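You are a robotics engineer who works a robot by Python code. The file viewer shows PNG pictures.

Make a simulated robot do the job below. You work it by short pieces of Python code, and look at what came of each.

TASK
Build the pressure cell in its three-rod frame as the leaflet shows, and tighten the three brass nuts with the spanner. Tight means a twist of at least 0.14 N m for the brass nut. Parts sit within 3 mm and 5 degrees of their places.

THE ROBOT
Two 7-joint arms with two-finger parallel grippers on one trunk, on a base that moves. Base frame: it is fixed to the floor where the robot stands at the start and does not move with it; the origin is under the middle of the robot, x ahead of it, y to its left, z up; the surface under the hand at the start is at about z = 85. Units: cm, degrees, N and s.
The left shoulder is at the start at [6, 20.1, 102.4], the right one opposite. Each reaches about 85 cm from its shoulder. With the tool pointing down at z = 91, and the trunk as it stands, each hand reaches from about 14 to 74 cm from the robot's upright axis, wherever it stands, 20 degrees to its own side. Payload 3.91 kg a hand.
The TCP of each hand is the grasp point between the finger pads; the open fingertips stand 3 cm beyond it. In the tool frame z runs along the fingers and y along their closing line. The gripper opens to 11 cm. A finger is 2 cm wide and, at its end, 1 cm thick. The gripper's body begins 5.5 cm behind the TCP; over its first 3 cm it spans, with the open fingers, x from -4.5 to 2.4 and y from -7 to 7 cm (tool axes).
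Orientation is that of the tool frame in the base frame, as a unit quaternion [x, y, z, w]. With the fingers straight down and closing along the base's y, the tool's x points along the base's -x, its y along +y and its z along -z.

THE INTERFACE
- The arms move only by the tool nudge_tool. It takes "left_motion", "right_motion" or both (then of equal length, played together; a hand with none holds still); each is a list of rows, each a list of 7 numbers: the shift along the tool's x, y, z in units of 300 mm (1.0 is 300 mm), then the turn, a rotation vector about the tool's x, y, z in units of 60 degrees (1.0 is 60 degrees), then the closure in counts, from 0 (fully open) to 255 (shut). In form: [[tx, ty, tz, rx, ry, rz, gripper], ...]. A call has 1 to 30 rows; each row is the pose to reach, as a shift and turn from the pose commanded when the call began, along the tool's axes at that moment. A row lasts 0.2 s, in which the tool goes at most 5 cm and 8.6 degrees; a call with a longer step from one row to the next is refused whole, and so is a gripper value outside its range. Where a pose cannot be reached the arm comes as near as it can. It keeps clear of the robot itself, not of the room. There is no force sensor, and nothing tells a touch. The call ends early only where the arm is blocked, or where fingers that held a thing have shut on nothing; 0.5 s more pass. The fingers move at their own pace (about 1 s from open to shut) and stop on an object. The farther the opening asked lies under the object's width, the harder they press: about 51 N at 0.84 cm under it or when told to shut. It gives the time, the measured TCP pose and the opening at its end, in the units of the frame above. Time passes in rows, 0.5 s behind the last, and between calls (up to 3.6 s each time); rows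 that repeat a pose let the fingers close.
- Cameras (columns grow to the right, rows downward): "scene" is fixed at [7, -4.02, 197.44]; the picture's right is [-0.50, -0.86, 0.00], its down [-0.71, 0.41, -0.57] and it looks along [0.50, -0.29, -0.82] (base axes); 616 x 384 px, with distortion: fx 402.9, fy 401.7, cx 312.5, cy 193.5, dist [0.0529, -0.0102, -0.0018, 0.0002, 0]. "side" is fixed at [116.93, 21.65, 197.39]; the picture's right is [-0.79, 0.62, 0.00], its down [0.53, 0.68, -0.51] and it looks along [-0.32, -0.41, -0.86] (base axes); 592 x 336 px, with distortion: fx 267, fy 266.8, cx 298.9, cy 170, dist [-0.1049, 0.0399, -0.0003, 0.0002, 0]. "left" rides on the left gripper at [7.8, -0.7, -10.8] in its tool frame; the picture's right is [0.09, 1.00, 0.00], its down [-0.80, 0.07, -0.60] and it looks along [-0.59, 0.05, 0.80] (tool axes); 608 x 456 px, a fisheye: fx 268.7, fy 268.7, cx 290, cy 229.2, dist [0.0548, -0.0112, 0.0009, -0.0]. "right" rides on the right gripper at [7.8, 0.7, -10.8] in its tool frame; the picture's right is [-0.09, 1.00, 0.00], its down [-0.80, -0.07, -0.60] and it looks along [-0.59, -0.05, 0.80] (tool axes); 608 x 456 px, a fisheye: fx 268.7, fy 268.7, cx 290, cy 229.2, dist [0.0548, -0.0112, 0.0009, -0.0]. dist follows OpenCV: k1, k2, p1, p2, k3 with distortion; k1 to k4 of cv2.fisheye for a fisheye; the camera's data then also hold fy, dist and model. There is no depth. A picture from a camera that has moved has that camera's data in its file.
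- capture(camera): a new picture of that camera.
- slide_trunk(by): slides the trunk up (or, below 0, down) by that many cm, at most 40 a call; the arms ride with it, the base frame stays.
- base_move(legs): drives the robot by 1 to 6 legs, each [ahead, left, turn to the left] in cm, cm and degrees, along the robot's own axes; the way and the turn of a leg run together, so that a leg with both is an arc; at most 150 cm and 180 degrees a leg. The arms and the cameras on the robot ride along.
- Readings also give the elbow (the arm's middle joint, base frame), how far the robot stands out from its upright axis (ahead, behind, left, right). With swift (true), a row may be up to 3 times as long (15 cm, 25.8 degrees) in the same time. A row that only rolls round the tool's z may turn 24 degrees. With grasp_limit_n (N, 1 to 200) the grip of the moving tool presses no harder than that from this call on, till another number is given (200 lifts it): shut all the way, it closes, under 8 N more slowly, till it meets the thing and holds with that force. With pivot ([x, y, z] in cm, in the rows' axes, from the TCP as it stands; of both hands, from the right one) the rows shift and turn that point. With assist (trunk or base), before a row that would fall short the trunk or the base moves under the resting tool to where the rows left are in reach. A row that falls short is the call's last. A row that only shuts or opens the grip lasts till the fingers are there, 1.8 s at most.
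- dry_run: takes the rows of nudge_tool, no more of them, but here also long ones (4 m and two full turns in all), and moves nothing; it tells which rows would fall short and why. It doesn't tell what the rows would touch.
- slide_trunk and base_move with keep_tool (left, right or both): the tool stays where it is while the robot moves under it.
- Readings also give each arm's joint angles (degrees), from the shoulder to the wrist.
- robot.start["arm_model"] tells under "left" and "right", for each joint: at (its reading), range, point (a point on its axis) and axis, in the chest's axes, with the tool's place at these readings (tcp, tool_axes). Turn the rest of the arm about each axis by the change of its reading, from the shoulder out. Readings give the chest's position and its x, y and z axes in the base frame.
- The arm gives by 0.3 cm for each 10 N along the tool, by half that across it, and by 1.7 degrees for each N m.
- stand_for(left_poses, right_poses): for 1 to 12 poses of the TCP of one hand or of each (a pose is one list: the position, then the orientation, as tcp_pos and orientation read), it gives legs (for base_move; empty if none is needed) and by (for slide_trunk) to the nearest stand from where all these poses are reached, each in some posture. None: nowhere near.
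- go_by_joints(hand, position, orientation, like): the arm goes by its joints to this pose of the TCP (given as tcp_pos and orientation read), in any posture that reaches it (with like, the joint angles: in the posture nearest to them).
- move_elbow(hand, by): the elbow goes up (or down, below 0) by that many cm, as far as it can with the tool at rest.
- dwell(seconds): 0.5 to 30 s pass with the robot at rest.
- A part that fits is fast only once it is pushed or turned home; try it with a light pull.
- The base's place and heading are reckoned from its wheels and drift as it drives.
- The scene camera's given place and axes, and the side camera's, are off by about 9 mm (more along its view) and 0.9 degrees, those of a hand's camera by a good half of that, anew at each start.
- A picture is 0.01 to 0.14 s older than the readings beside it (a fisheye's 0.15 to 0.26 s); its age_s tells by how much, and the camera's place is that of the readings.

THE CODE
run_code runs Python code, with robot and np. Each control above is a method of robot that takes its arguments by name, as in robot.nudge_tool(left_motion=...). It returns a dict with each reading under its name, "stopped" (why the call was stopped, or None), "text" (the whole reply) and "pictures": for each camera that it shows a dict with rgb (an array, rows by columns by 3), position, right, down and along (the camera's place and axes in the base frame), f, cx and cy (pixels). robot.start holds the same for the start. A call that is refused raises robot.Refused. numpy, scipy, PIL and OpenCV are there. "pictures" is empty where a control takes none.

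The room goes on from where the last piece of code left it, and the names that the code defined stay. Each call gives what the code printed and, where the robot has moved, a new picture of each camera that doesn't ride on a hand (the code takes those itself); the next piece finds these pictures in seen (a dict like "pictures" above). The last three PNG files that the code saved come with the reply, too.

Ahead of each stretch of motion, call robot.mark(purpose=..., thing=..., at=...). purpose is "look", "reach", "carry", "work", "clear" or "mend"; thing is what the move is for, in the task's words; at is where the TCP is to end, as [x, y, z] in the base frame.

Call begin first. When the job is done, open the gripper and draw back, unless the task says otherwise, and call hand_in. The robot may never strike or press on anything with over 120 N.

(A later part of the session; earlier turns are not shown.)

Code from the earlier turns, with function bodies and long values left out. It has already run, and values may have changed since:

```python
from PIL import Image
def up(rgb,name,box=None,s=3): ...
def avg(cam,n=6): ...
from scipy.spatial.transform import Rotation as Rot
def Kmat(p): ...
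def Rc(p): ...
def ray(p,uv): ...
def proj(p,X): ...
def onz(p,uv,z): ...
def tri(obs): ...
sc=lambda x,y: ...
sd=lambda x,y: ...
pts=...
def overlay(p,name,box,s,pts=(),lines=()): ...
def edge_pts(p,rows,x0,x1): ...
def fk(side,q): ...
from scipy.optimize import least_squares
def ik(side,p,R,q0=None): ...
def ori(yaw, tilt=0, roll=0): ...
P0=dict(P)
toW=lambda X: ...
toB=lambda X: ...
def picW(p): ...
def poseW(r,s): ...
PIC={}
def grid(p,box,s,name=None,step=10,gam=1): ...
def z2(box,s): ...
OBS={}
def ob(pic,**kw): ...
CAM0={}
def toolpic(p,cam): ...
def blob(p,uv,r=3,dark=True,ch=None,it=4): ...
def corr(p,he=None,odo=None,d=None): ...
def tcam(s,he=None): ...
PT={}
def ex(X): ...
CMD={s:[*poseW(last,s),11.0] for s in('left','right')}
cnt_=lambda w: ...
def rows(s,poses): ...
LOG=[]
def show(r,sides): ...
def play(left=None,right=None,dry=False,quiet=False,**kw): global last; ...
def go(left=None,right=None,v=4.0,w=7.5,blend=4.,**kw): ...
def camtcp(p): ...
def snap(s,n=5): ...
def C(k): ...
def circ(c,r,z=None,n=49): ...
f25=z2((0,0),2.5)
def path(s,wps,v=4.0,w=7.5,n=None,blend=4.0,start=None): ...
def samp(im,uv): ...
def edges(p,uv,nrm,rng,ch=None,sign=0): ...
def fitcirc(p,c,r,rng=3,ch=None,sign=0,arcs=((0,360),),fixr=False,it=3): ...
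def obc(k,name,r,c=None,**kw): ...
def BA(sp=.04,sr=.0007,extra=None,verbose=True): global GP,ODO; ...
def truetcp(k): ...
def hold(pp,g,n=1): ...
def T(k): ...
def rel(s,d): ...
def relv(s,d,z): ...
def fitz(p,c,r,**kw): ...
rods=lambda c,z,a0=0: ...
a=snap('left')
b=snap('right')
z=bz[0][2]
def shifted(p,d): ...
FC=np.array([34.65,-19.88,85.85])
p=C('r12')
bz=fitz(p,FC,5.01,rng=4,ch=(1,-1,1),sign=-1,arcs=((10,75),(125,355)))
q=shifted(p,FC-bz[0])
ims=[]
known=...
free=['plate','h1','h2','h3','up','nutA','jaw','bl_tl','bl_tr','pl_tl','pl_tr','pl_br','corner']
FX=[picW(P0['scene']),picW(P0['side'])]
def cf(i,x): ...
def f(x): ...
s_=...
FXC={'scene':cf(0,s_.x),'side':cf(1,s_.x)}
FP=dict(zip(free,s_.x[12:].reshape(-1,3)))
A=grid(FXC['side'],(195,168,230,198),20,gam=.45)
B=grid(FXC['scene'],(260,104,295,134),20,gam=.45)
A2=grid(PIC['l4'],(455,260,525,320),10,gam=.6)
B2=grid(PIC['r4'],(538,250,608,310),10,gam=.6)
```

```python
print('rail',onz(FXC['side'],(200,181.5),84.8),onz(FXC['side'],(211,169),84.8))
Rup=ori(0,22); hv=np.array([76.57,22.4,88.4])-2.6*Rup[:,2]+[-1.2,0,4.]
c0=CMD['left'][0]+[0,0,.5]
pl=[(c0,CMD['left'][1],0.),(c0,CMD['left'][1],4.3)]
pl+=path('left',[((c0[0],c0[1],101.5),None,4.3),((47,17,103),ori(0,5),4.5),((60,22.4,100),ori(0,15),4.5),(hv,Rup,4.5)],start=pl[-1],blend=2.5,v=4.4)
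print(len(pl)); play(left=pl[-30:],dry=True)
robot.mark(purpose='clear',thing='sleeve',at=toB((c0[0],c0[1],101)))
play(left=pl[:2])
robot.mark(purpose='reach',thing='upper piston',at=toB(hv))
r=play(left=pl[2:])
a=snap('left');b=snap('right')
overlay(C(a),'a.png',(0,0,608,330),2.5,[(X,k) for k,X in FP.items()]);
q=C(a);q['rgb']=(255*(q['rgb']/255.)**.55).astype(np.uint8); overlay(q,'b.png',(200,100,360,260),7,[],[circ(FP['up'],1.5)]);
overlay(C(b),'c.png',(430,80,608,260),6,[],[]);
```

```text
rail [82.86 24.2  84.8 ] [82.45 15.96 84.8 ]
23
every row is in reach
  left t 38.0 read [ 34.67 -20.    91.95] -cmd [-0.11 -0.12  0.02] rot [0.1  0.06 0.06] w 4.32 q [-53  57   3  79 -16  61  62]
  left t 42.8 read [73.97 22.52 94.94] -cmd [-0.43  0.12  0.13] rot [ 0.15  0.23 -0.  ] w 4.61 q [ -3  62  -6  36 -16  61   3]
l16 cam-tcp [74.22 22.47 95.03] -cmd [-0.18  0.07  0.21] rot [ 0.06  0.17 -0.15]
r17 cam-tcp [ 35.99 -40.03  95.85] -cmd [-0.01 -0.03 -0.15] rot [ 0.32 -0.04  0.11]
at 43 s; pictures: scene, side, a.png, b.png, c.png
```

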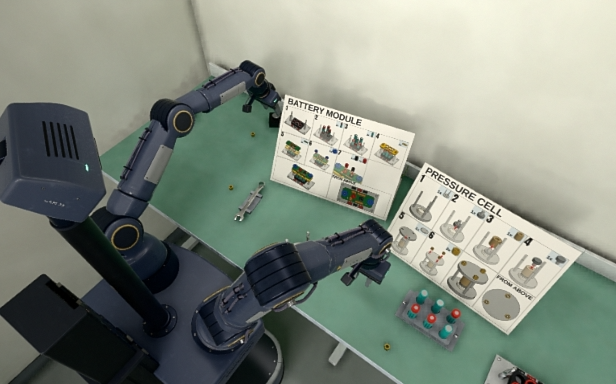

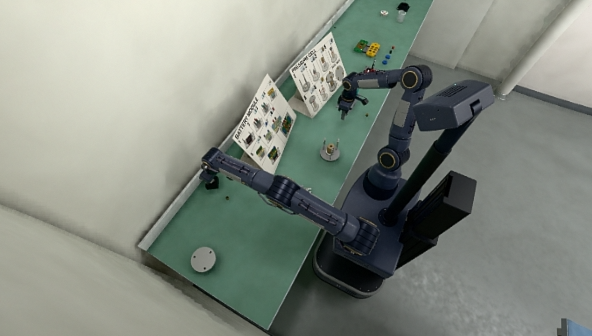

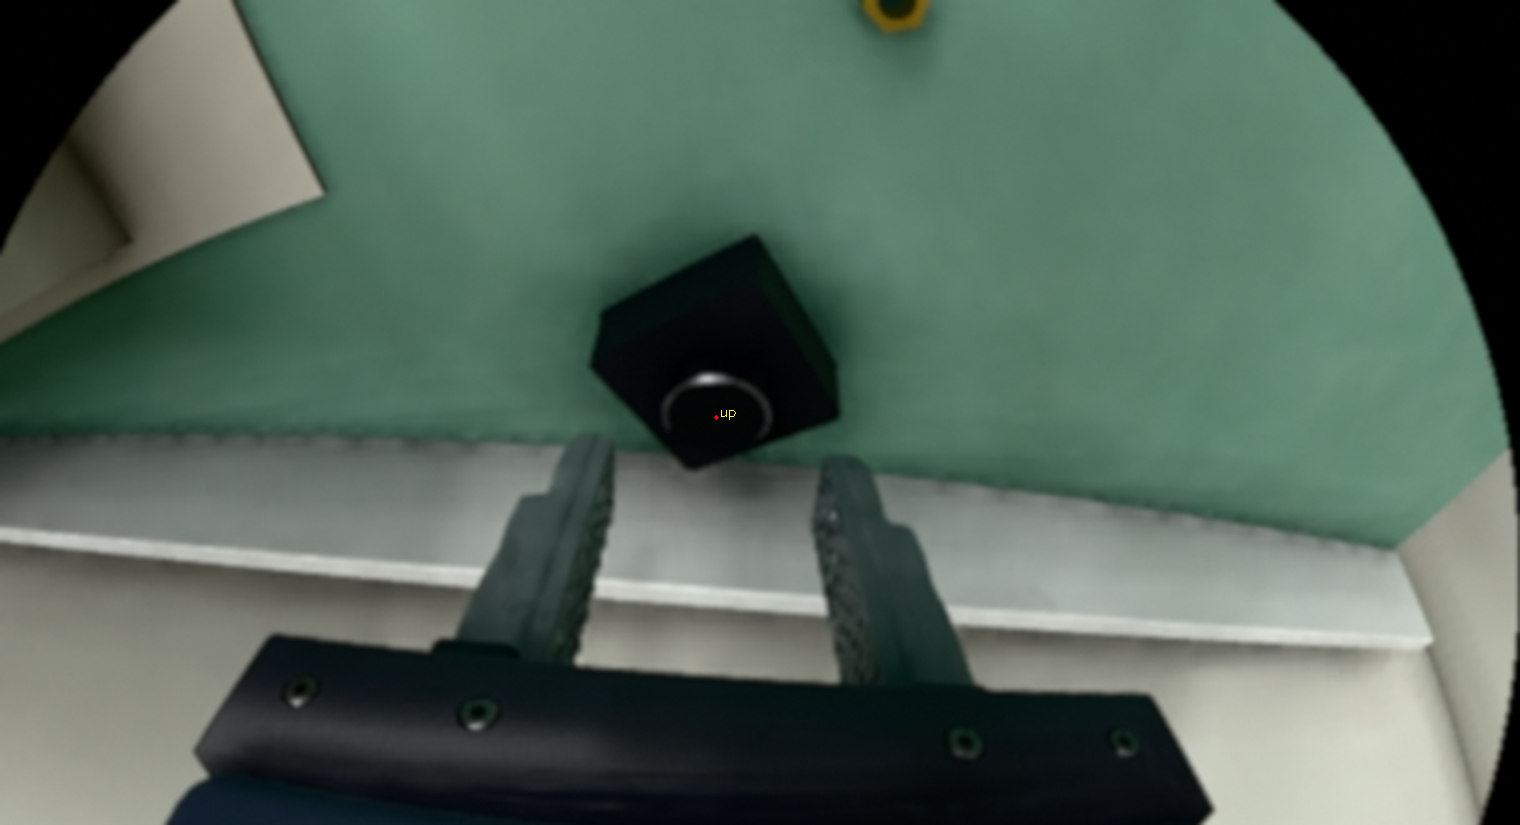

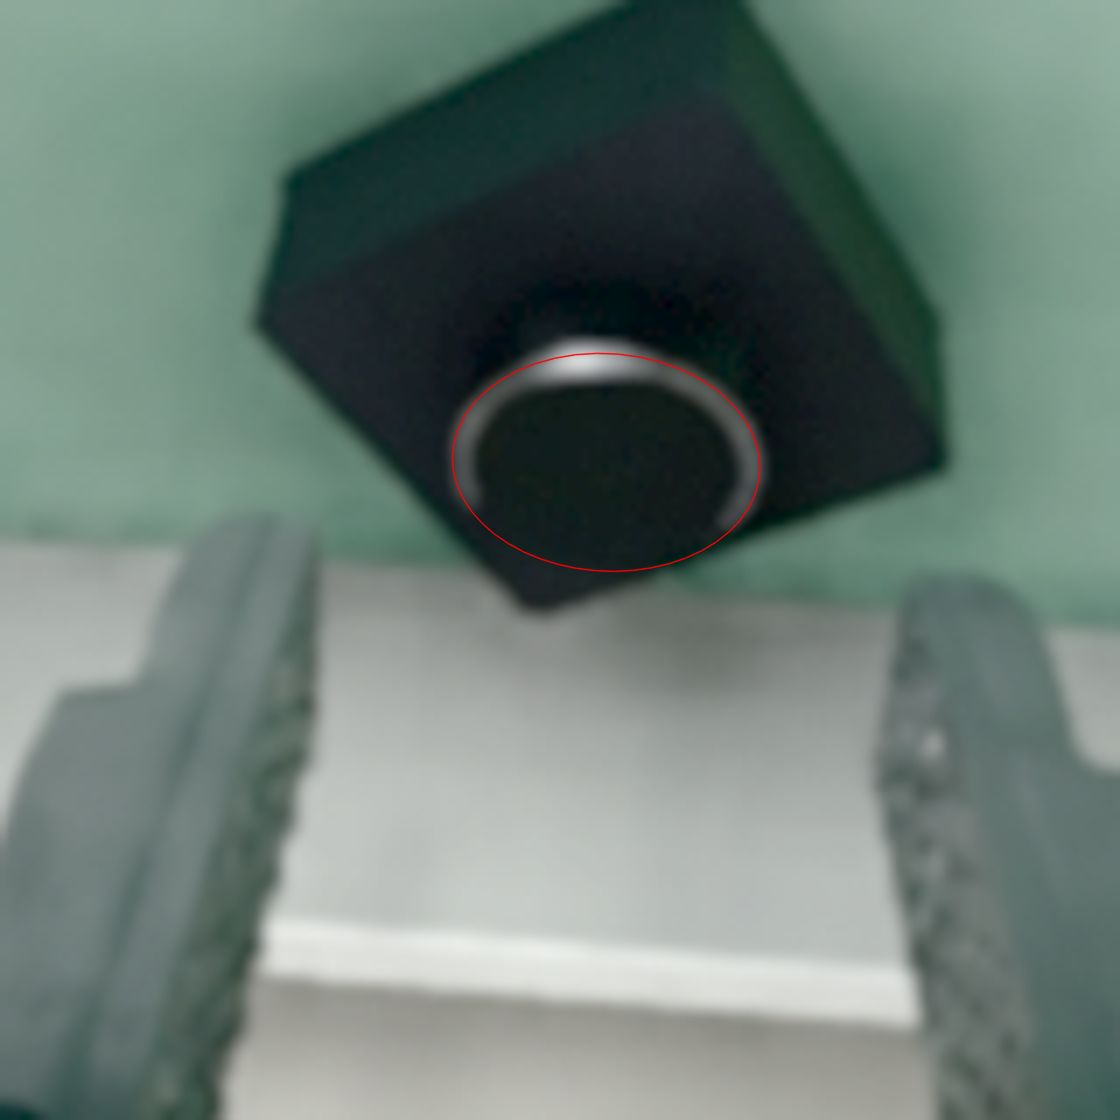

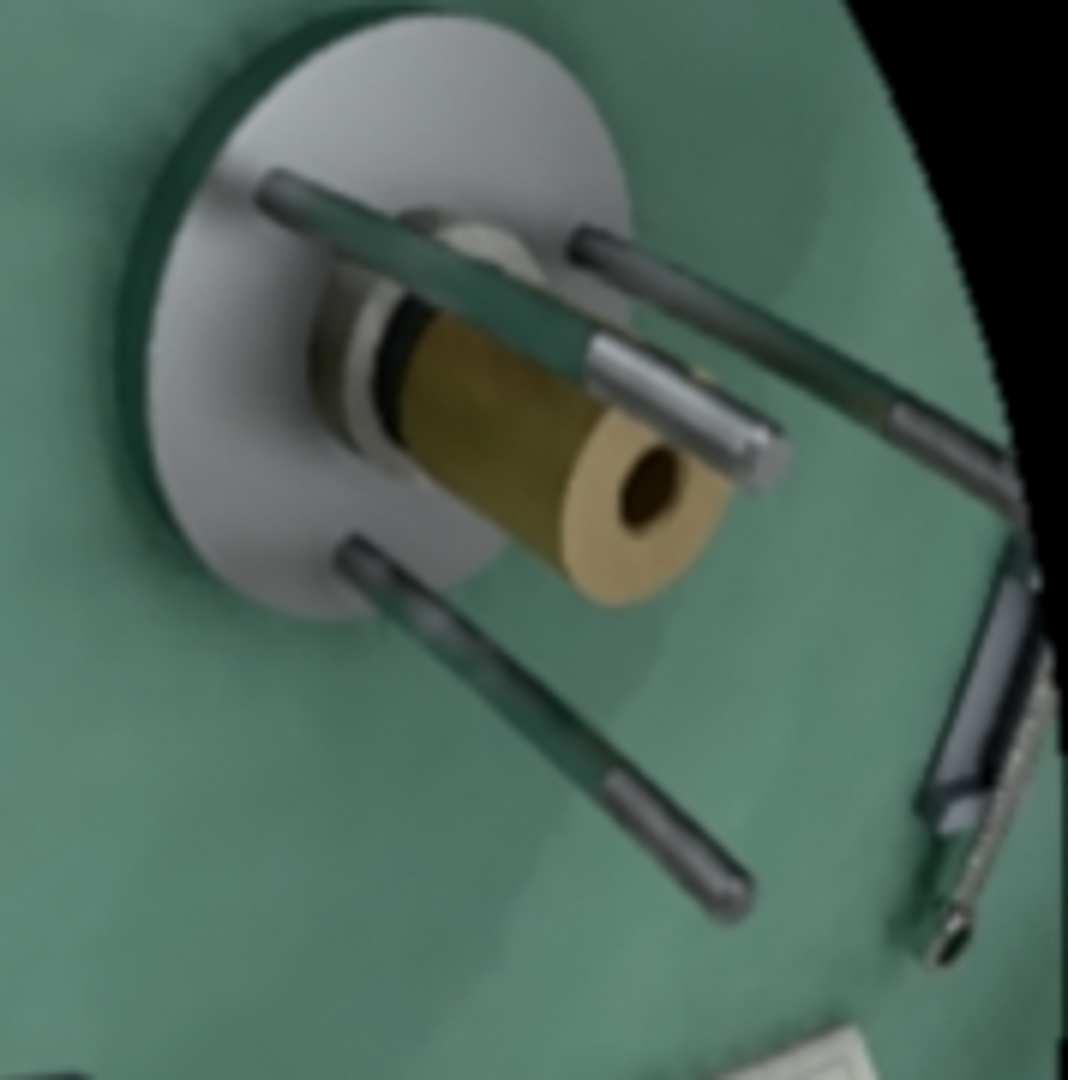

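```python
def Lv(k,R=None):
    """picture in a level frame at the TCP (axes of W), from the commanded orientation"""
    p=PIC[k]; R=p['cmd'][1] if R is None else R; t,Rk=CAM0[p['side']]; q=toolpic(p,(R@t,R@Rk)); q.pop('odo',None); return corr(q)
p=Lv(a,ori(0,21.85)); f7=z2((200,100),7)
uv=np.array([f7(252,323),f7(715,92),f7(950,467),f7(533,617),f7(285,178),f25(756,234),f7(940,318)])
ztab=84.7-94.97
def box(x):
    t=np.radians(x[2]+np.array([270,180,90,0,270,180,90])); return np.c_[x[0]+x[3]*np.cos(t),x[1]+x[3]*np.sin(t),[x[4]]*4+[ztab]*3]
s_=least_squares(lambda x:(proj(p,box(x))-uv).ravel(),[2.4,0,-15,3.5,-8]); print(s_.x,s_.x[3]*2**.5,s_.x[4]-ztab,s_.fun)
for z in(-6.0,-6.2,-6.4,-6.6):
    print(fitcirc(p,onz(p,f7(606,455),z),1.5,rng=2.5,sign=-1,arcs=((65,160),(210,290))),fitcirc(p,onz(p,f7(606,478),z+.2),1.3,rng=2,sign=1,arcs=((65,160),(210,290))))
q=dict(p);q['rgb']=(255*np.clip(q['rgb']/70.,0,1)**.7).astype(np.uint8); B_=box(s_.x)
Image.fromarray(np.hstack([overlay(q,None,(225,85,345,200),7,[],[B_[[0,1,2,3,0,4,5,6,2]],circ(s_.x,1.5,-6.3),circ(s_.x,1.5,-7.1)]),overlay(q,None,(225,85,345,200),7)])).save('a.png')
```

```text
[ 2.86 -0.03 -9.28  3.86 -7.77] 5.461969225747653 2.5002447352542436 [-0.48 -0.53 -0.09  0.33  0.61 -0.03  0.33  0.08  0.24 -0.36 -0.32  0.39 -0.22  0.08]
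(array([ 2.26, -0.06, -6.  ]), np.float64(1.5113917007719853), 0.005082581078560189, 44) (array([ 2.09, -0.07, -5.8 ]), np.float64(1.2785406146873053), 0.005250546292678848, 44)
(array([ 2.46, -0.06, -6.2 ]), np.float64(1.5343771360353617), 0.004903889695381469, 44) (array([ 2.29, -0.06, -6.  ]), np.float64(1.2986327506433724), 0.005189431398805788, 44)
(array([ 2.66, -0.05, -6.4 ]), np.float64(1.5577674263015393), 0.005266850103685217, 44) (array([ 2.49, -0.06, -6.2 ]), np.float64(1.3184977353101752), 0.005419164681610189, 44)
(array([ 2.86, -0.04, -6.6 ]), np.float64(1.5809003102950756), 0.005533049657340805, 44) (array([ 2.69, -0.05, -6.4 ]), np.float64(1.338357174072278), 0.005711470575406441, 44)
at 43 s; pictures: a.png
```

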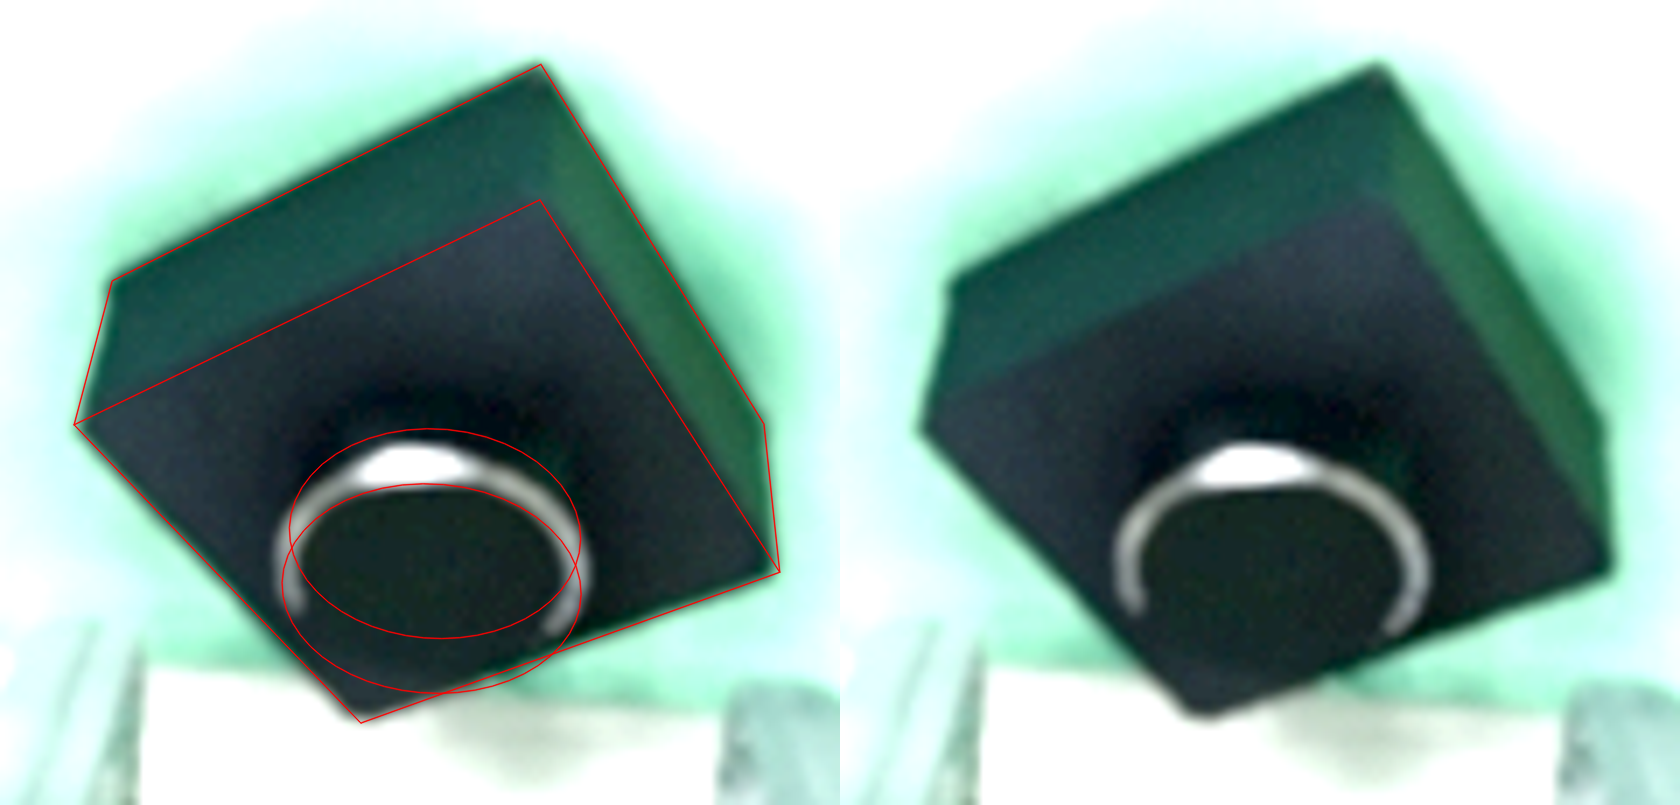

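```python
g=CMD['left'][0]+[1.85,-.03,-4.1]
robot.mark(purpose='reach',thing='upper piston',at=toB(g))
r=go(left=[(g,None,4.0)],v=1.6)
a=snap('left'); p=Lv(a,ori(0,21.85))
q=dict(p);q['rgb']=(255*(q['rgb']/255.)**.5).astype(np.uint8)
for z in(-2.1,-2.3,-2.5):
    c=onz(p,proj(p,(.8,0,-2.3)),z)
    o1=fitcirc(p,c,1.53,rng=4,sign=-1,arcs=((100,160),(205,260))); o2=fitcirc(p,o1[0],o1[1]-.17,rng=2,sign=1,arcs=((100,160),(205,260))); print(o1,o2)
overlay(q,'a.png',(200,110,360,260),7,[((.8,0,-2.25),'c')],[circ(*o1[:2]),circ(*o2[:2])]);
```

```text
left t 44.8 read [76.16 22.69 90.77] -cmd [-0.09  0.32  0.06] rot [-0.01  0.1  -0.19] w 4.02 q [ -1  69  -5  28 -16  60   2]
l17 cam-tcp [76.26 22.49 90.82] -cmd [0.02 0.12 0.11] rot [-0.02 -0.02 -0.1 ]
(array([ 0.37, -0.14, -2.1 ]), np.float64(1.3609236831286309), 0.003017946076048328, 14) (array([ 0.75, -0.14, -2.1 ]), np.float64(1.4524270545473383), 0.005765139966945387, 11)
(array([ 0.67, -0.13, -2.3 ]), np.float64(1.4316827348096863), 0.004987753523440608, 15) (array([ 1.05, -0.14, -2.3 ]), np.float64(1.5239223905780652), 0.006405055111374791, 10)
(array([ 0.86, -0.13, -2.5 ]), np.float64(1.4203828278692365), 0.0027931595056090996, 14) (array([ 1.25, -0.12, -2.5 ]), np.float64(1.512661710294571), 0.0063204309069271325, 11)
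at 45 s; pictures: scene, side, a.png
```

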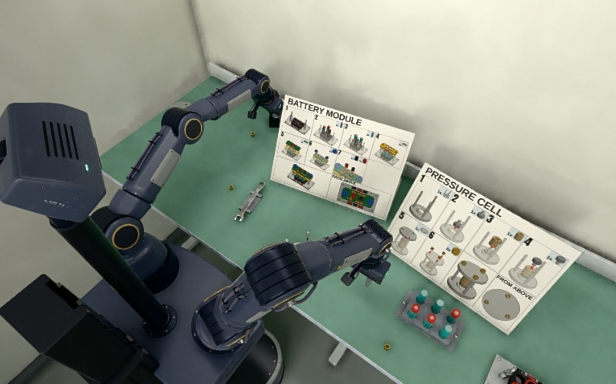

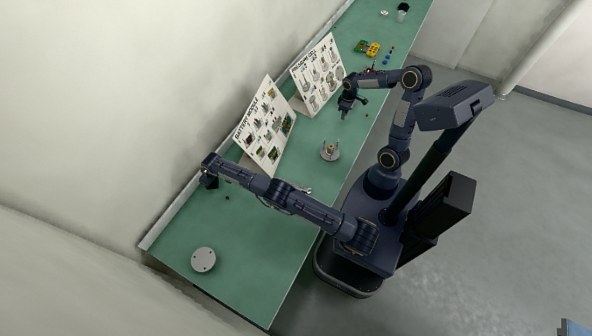

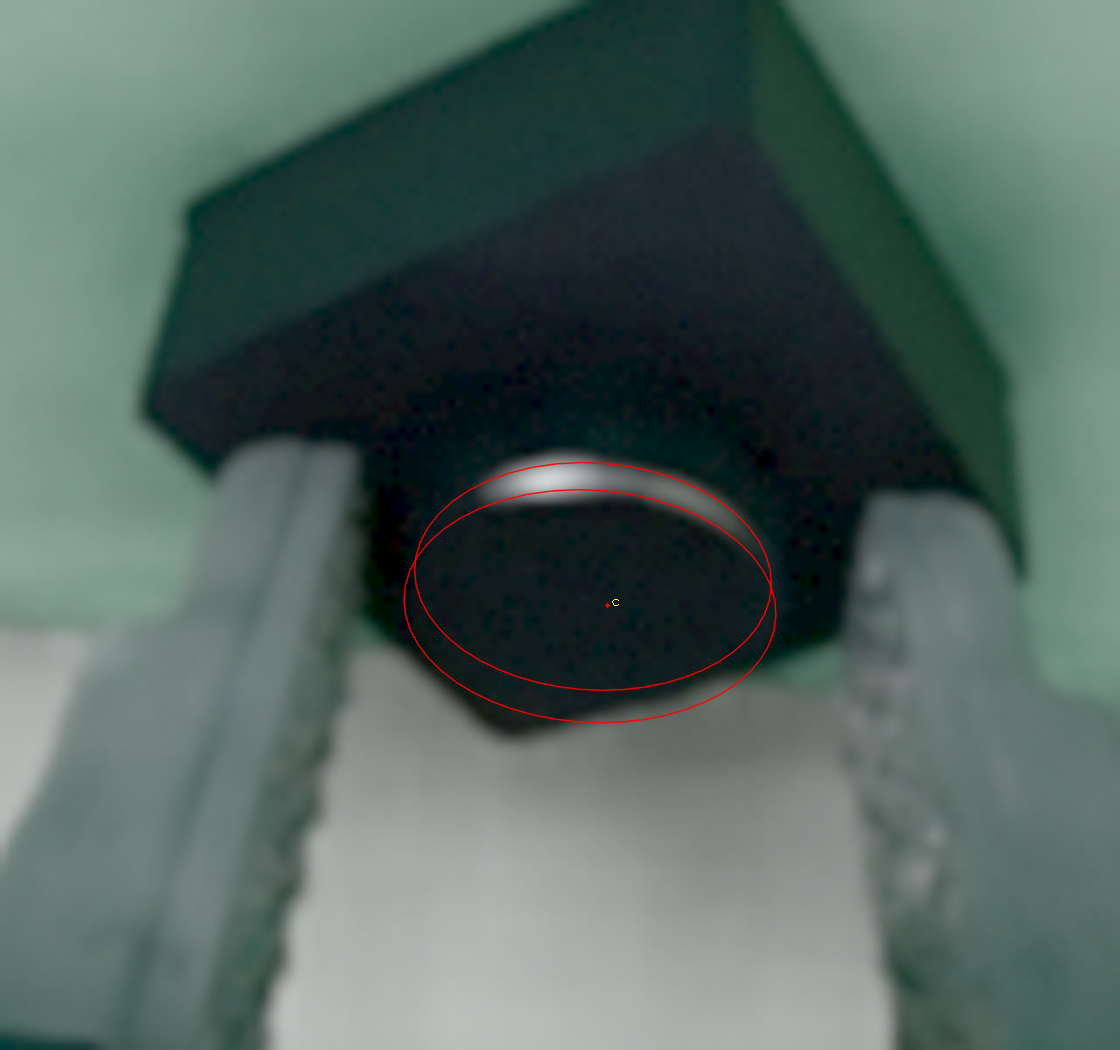

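```python
f7=z2((200,110),7)
uv2=np.array([f7(138,410),f7(738,118),f7(1032,590),f7(510,745),f7(187,208),f7(1008,380)]); ii=[0,1,2,3,4,6]
def box2(x,S=1):
    t=np.radians(x[2]+np.array([270,180,90,0,270,180,90])); return np.c_[x[0]+S*3.86*np.cos(t),x[1]+S*3.86*np.sin(t),[x[3]]*4+[x[3]-2.5*S]*3]
p16=Lv('l16',ori(0,21.8));p17=Lv('l17',ori(0,21.9))
for S in(.95,.97,.986,1.):
    s1=least_squares(lambda x:(proj(p16,box2(x,S))-uv).ravel(),[2.4,0,-15,-8]); s2=least_squares(lambda x:(proj(p17,box2(x,S))[ii]-uv2).ravel(),[.8,0,-15,-3.5],loss='soft_l1')
    print(S,s1.x,s2.x,(s1.x-s2.x),np.abs(s2.fun).mean())
for r_,c_ in LOG[-2:]: print(fk('left',r_['left_joint angles'])[0])
```

```text
0.95 [ 2.17 -0.05 -9.28 -7.03] [ 0.18 -0.12 -9.3  -2.87] [ 1.99  0.07  0.01 -4.16] 0.40723740669805863
0.97 [ 2.44 -0.04 -9.28 -7.32] [ 0.41 -0.12 -9.3  -3.07] [ 2.03  0.07  0.01 -4.25] 0.40723743988602595
0.986 [ 2.66 -0.04 -9.28 -7.56] [ 0.59 -0.11 -9.3  -3.24] [ 2.07  0.07  0.01 -4.32] 0.40723742122732887
1.0 [ 2.85 -0.03 -9.28 -7.77] [ 0.76 -0.1  -9.3  -3.39] [ 2.1   0.07  0.01 -4.38] 0.4072374094312489
[74.16 22.69 -7.12]
[ 76.15  22.81 -11.39]
at 45 s; pictures: none, as the robot has not moved
```

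```python
g=CMD['left'][0]+[-.3,-.1,.04]
r=play(left=[(g,Rup,3.6),(g,Rup,0.)],grasp_limit_n=7)
a0=snap('left')
assert 2.7<r['left_width']<3.2
robot.mark(purpose='carry',thing='upper piston',at=toB((34.3,-19.2,95)))
r=go(left=[(g+[0,0,3.2],None,0),(g+[-7,0,5.5],None,0)],v=1.8,blend=1.)
a=snap('left')
Image.fromarray(np.hstack([grid(PIC[k],(215,110,350,250),6,gam=.5) for k in(a0,a)])).save('a.png')
overlay(C(a),'b.png',(0,0,608,330),2.5,[(X,k) for k,X in FP.items()]);
```

```text
left t 46.1 read [75.96 22.37 90.68] -cmd [ 0.01  0.1  -0.07] rot [-0.   -0.16 -0.09] w 2.96 q [ -2  68  -5  30 -16  59   2]
l18 cam-tcp [75.92 22.4  90.77] -cmd [-0.03  0.13  0.01] rot [-0.01 -0.19 -0.1 ]
  left t 48.2 read [68.52 22.25 96.27] -cmd [-0.42 -0.02  0.02] rot [ 0.14  0.06 -0.16] w 2.96 q [ -6  49  -8  59 -18  51   6]
l19 cam-tcp [68.65 22.35 95.99] -cmd [-0.3   0.08 -0.26] rot [0.08 0.16 0.04]
at 48 s; pictures: scene, side, a.png, b.png
```

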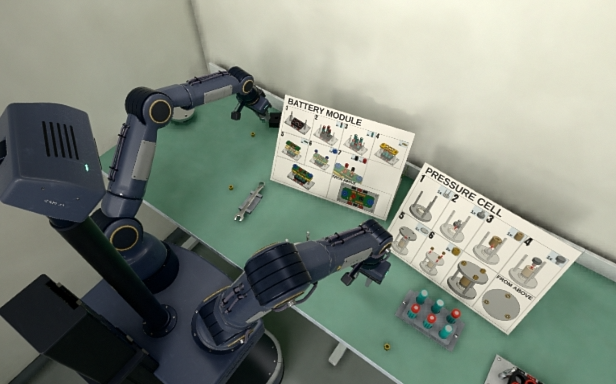

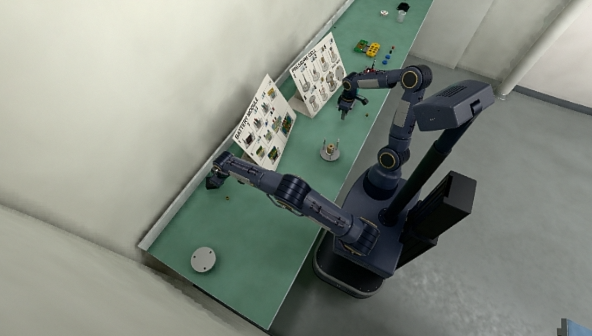

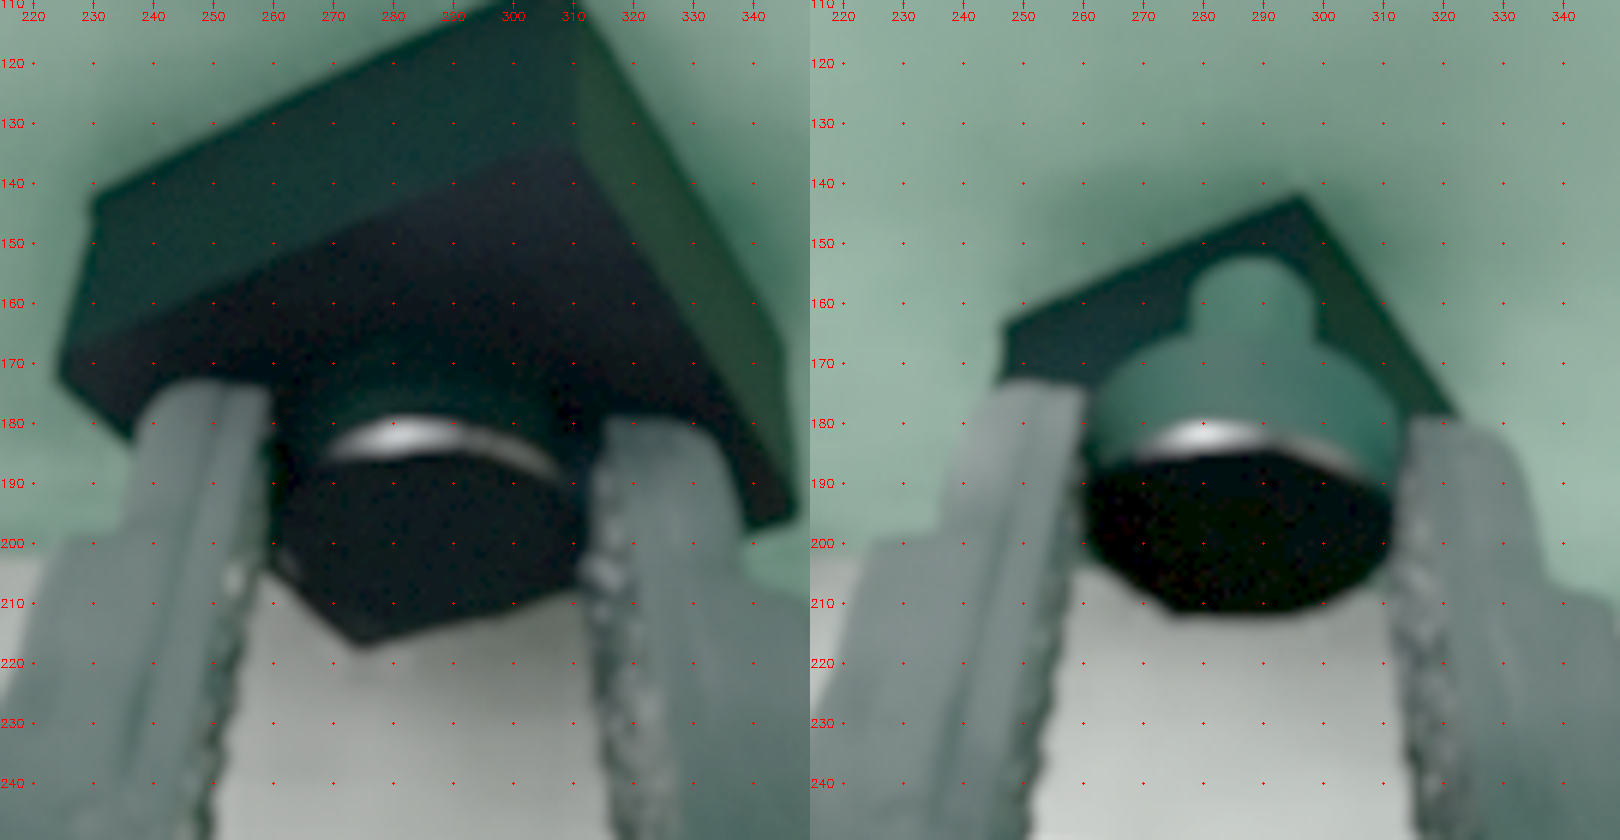

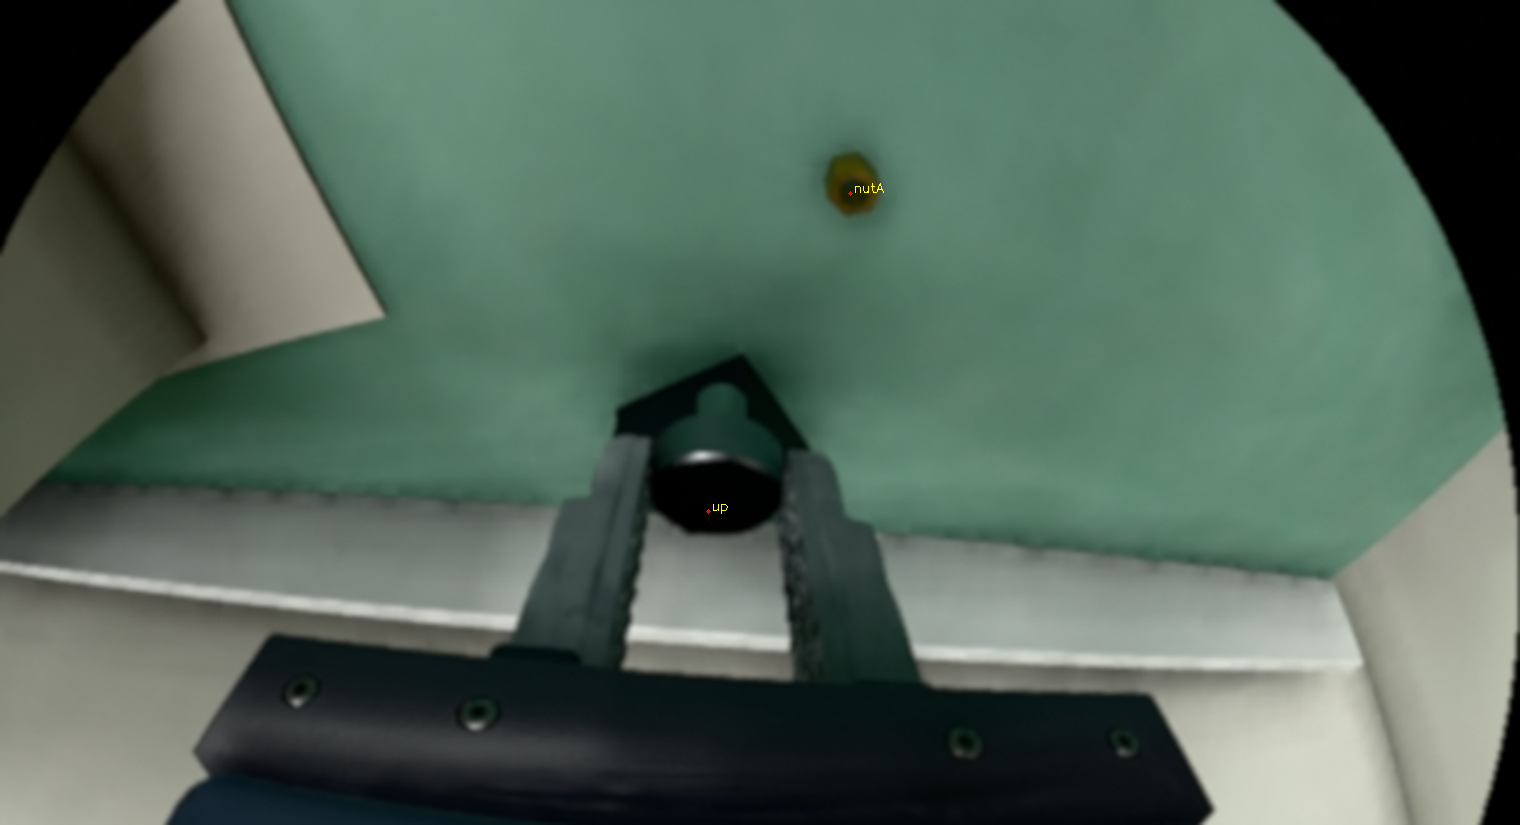

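```python
PT['nutA']=onz(C('l19'),f25(853,194),86.1); print(PT['nutA'])
Rp=ori(-62.5,22); hd=lambda y:np.array([np.cos(np.radians(y)),np.sin(np.radians(y)),0])
g=np.array([34.78,-19.9,0])-.72*hd(-62.5)
wl=[((56,21,101),ori(-8,22),0),((44,11,103),ori(-30,22),0),(g+[0,0,102.6],Rp,0),(g+[0,0,98.2],Rp,0)]
go(left=wl,dry=True)
r=go(left=wl,blend=3.5); last=robot.dwell(seconds=.5)
a=snap('left');b=snap('right')
grid(PIC[a],(200,50,380,240),7,'a.png',gam=.7)
grid(PIC[b],(430,80,608,260),7,'b.png',gam=.7);
```

```text
[65.84 25.33 86.1 ]
every row is in reach
  left t 53.1 read [ 34.28 -19.37  98.37] -cmd [-0.16 -0.11  0.17] rot [-0.14  0.22  0.13] w 2.96 q [-45  41  14  96 -27  41  11]
l20 cam-tcp [ 34.27 -19.42  98.46] -cmd [-0.17 -0.16  0.26] rot [-0.08  0.19  0.11]
r18 cam-tcp [ 36.   -40.08  95.82] -cmd [-0.   -0.08 -0.18] rot [ 0.35 -0.03  0.11]
at 54 s; pictures: scene, side, a.png, b.png
```

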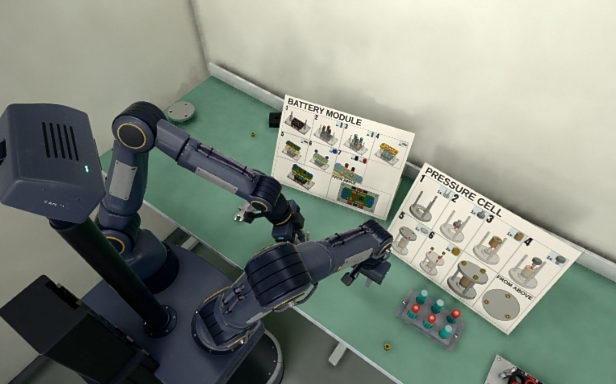

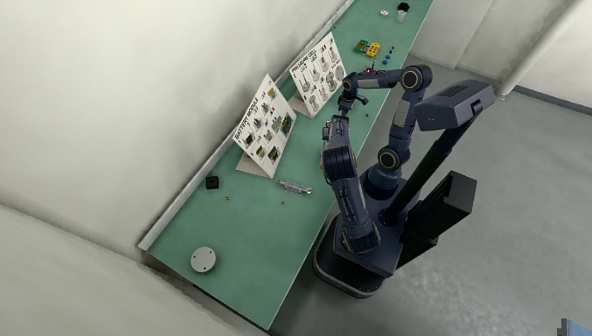

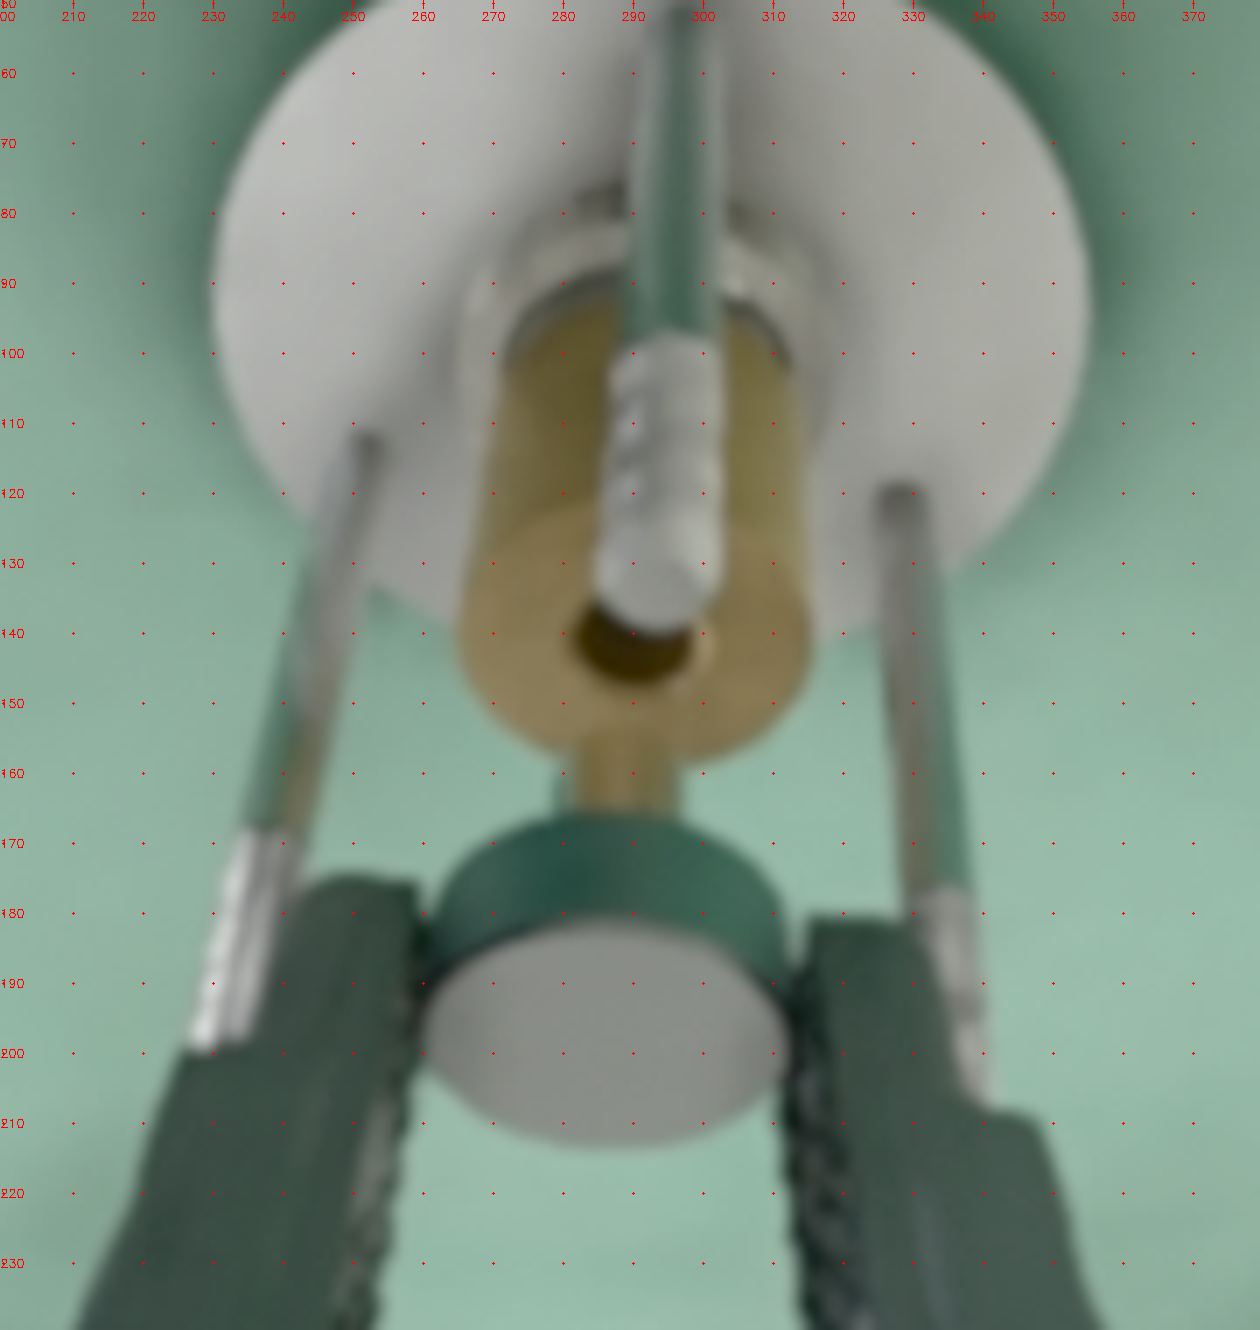

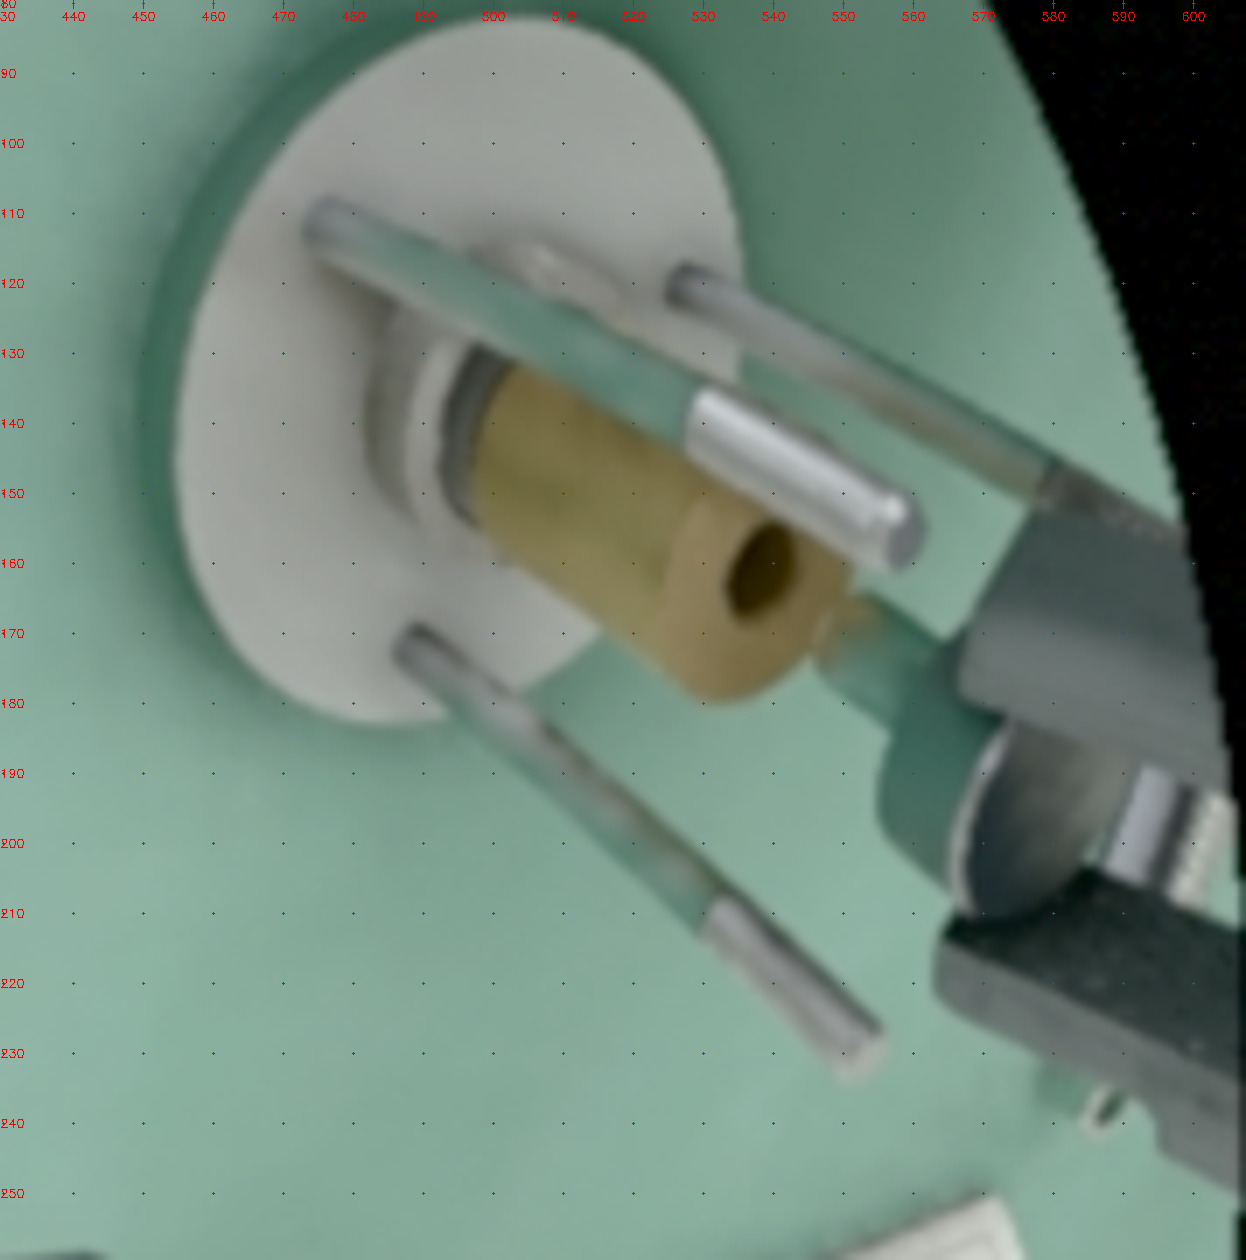

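```python
def moved(p,d):
    q=dict(p); R=Rot.from_rotvec(d[3:6]).as_matrix()@Rc(p); q['position']=p['position']+d[:3]; q['right'],q['down'],q['along']=R.T; return q
def arc(c,r,a0,a1,R=np.eye(3),n=None):
    t=np.radians(np.linspace(a0,a1,n or max(4,int(abs(a1-a0)/5)))); return np.array(c)+r*np.c_[np.cos(t),np.sin(t),0*t]@R.T
def sil(p,A,B,r,sg,n=8):
    A=np.array(A,float);B=np.array(B,float);ax=(B-A)/np.linalg.norm(B-A); v=p['position']-A; v=v-ax*(v@ax); d=np.linalg.norm(v); v/=d; s_=np.cross(ax,v)
    return np.linspace(A,B,n)+r*(v*r/d+sg*s_*np.sqrt(1-(r/d)**2))
def edgefit(model,x0,sig,rngs=(3,2,1.5),pts=None,mu=None):
    """model(x)-> list of (pic,curve3d,ch); sig: prior widths"""
    x=np.array(x0,float); mu=np.array(x0 if mu is None else mu,float); sig=np.array(sig,float)
    for rng in rngs:
        D=[]
        for p,X,ch in model(x):
            uv=proj(p,X); tg=np.gradient(uv,axis=0); n=np.c_[tg[:,1],-tg[:,0]]; n/=np.linalg.norm(n,axis=1)[:,None]
            q,ok=edges(p,uv,n,rng,ch); D.append((q,n,ok))
        def f(x):
            res=[((proj(p,X)-q)*n).sum(1)[ok]/.6 for (p,X,ch),(q,n,ok) in zip(model(x),D)]+[(x-mu)/sig]
            if pts: res.append(pts(x))
            return np.concatenate(res)
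        s=least_squares(f,x,loss='cauchy',x_scale=np.minimum(sig,1)); x=s.x
    err=[round(float(np.median(((proj(p,X)-q)*n).sum(1)[ok])),2) if ok.any() else None for (p,X,ch),(q,n,ok) in zip(model(x),D)]
    return x,np.sqrt(np.diag(np.linalg.pinv(s.jac.T@s.jac))),err
GR=(1,-1,1); RG=(1,-1,0)
pL=Lv(a,Rot.from_rotvec([-.08,.15,.08],degrees=True).as_matrix()@Rp); pL=shifted(pL,np.array([34.27,-19.4,98.4])-[34.7,-19.9,85.75])
pR=Lv(b,Rot.from_rotvec([.35,-.05,.08],degrees=True).as_matrix()@ori(0)); pR=shifted(pR,np.array([36,-40,95.75])-[34.62,-19.95,85.95])
def m1(x):
    l=moved(pL,x[:6]); r_=moved(pR,x[6:12]); S=x[12:15]; O=np.zeros(3)
    return [(l,arc(O,5.01,-5,105),GR),(l,arc(O,5.01,130,240),GR),(r_,arc(O,5.01,125,355),GR),(r_,arc(O,5.01,18,42),GR),(l,arc(S,1.7,-150,-85),RG),(l,arc(S,1.7,-40,25),RG),(r_,arc(S,1.7,-25,30),RG),(r_,arc(S,x[15],0,360,n=25),None),(l,arc(S,x[15],-170,20,n=15),None)]
def p1(x):
    l=moved(pL,x[:6]); r_=moved(pR,x[6:12]); Rd=rods((0,0),x[17],x[16])
    return np.r_[proj(l,Rd[1])-z2((200,50),7)(657,598),proj(r_,Rd[2])-z2((430,80),7)(905,540),proj(r_,Rd[0])-z2((430,80),7)(864,1057)]/.3
x,sd_,err=edgefit(m1,[0]*12+[0,0,5.5,.6,-2.5,9.4],([.5]*3+[.003]*3)*2+[.1,.1,.3,.1,.5,.05],pts=p1); print(x,sd_,err)
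cl=moved(pL,x[:6]);cr=moved(pR,x[6:12]);SL=x[12:15]; CRobs=cr
cl19=dict(cl);cl19['rgb']=PIC['l19']['rgb']
def m2(x):
    R=Rot.from_rotvec([x[3],x[4],0],degrees=True).as_matrix(); tip=x[:3]; bot=tip+R[:,2]*x[5]; top=bot+R[:,2]*x[6]
    return [(cl,arc(top,1.4,-125,0,R),RG),(cl,arc(bot,1.5,45,190,R),None),(cl19,arc(tip,.5,85,150,R,6),None),(cl19,sil(cl,tip+.1*R[:,2],tip+.5*R[:,2],.59,1,4),None),(cl19,sil(cl,tip+.1*R[:,2],tip+.5*R[:,2],.59,-1,4),None),
      (cr,arc(bot,1.5,-75,-20,R),None),(cr,sil(cr,bot,top-.2*R[:,2],1.5,1),None),(cr,sil(cr,tip+.3*R[:,2],tip+1.2*R[:,2],.59,1),None),(cr,sil(cr,tip+.3*R[:,2],tip+1.2*R[:,2],.59,-1),None)]
y,sd_,err=edgefit(m2,[0,0,7.5,0,0,2.1,1.2],[.5,.5,.5,1,1,.1,.1],rngs=(4,3,2,1.5)); print(y,sd_,err)
print('need',SL-y[:3],'tip from tcp',y[:3]-(cl['position']-Lv(a)['position']))
M=m1(x)+m2(y)
Image.fromarray(np.hstack([overlay(cl,None,(220,50,360,230),6,[],[X for p,X,_ in M if p['side']=='left']),overlay(cr,None,(448,70,608,250),6,[],[X for p,X,_ in M if p['side']=='right'])])).save('a.png')
```

```text
[ 0.09  0.24 -0.27 -0.    0.   -0.   -0.02  0.04 -0.18 -0.   -0.    0.    0.05  0.01  5.44  0.59 -2.7   9.45] [0.05 0.05 0.05 0.   0.   0.   0.07 0.06 0.08 0.   0.   0.   0.01 0.02 0.03 0.01 0.29 0.04] [-0.0, -0.03, -0.01, 0.07, 0.08, 0.14, 0.08, 0.27, -0.31]
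[ 0.08 -0.11  7.01  1.15  0.2   2.05  1.19] [0.01 0.03 0.03 0.67 0.42 0.04 0.02] [-0.0, -0.14, -0.01, 0.31, -0.42, 0.15, -0.36, -0.12, 0.2]
need [-0.02  0.12 -1.57] tip from tcp [ 0.42 -0.85 -5.37]
at 54 s; pictures: a.png
```

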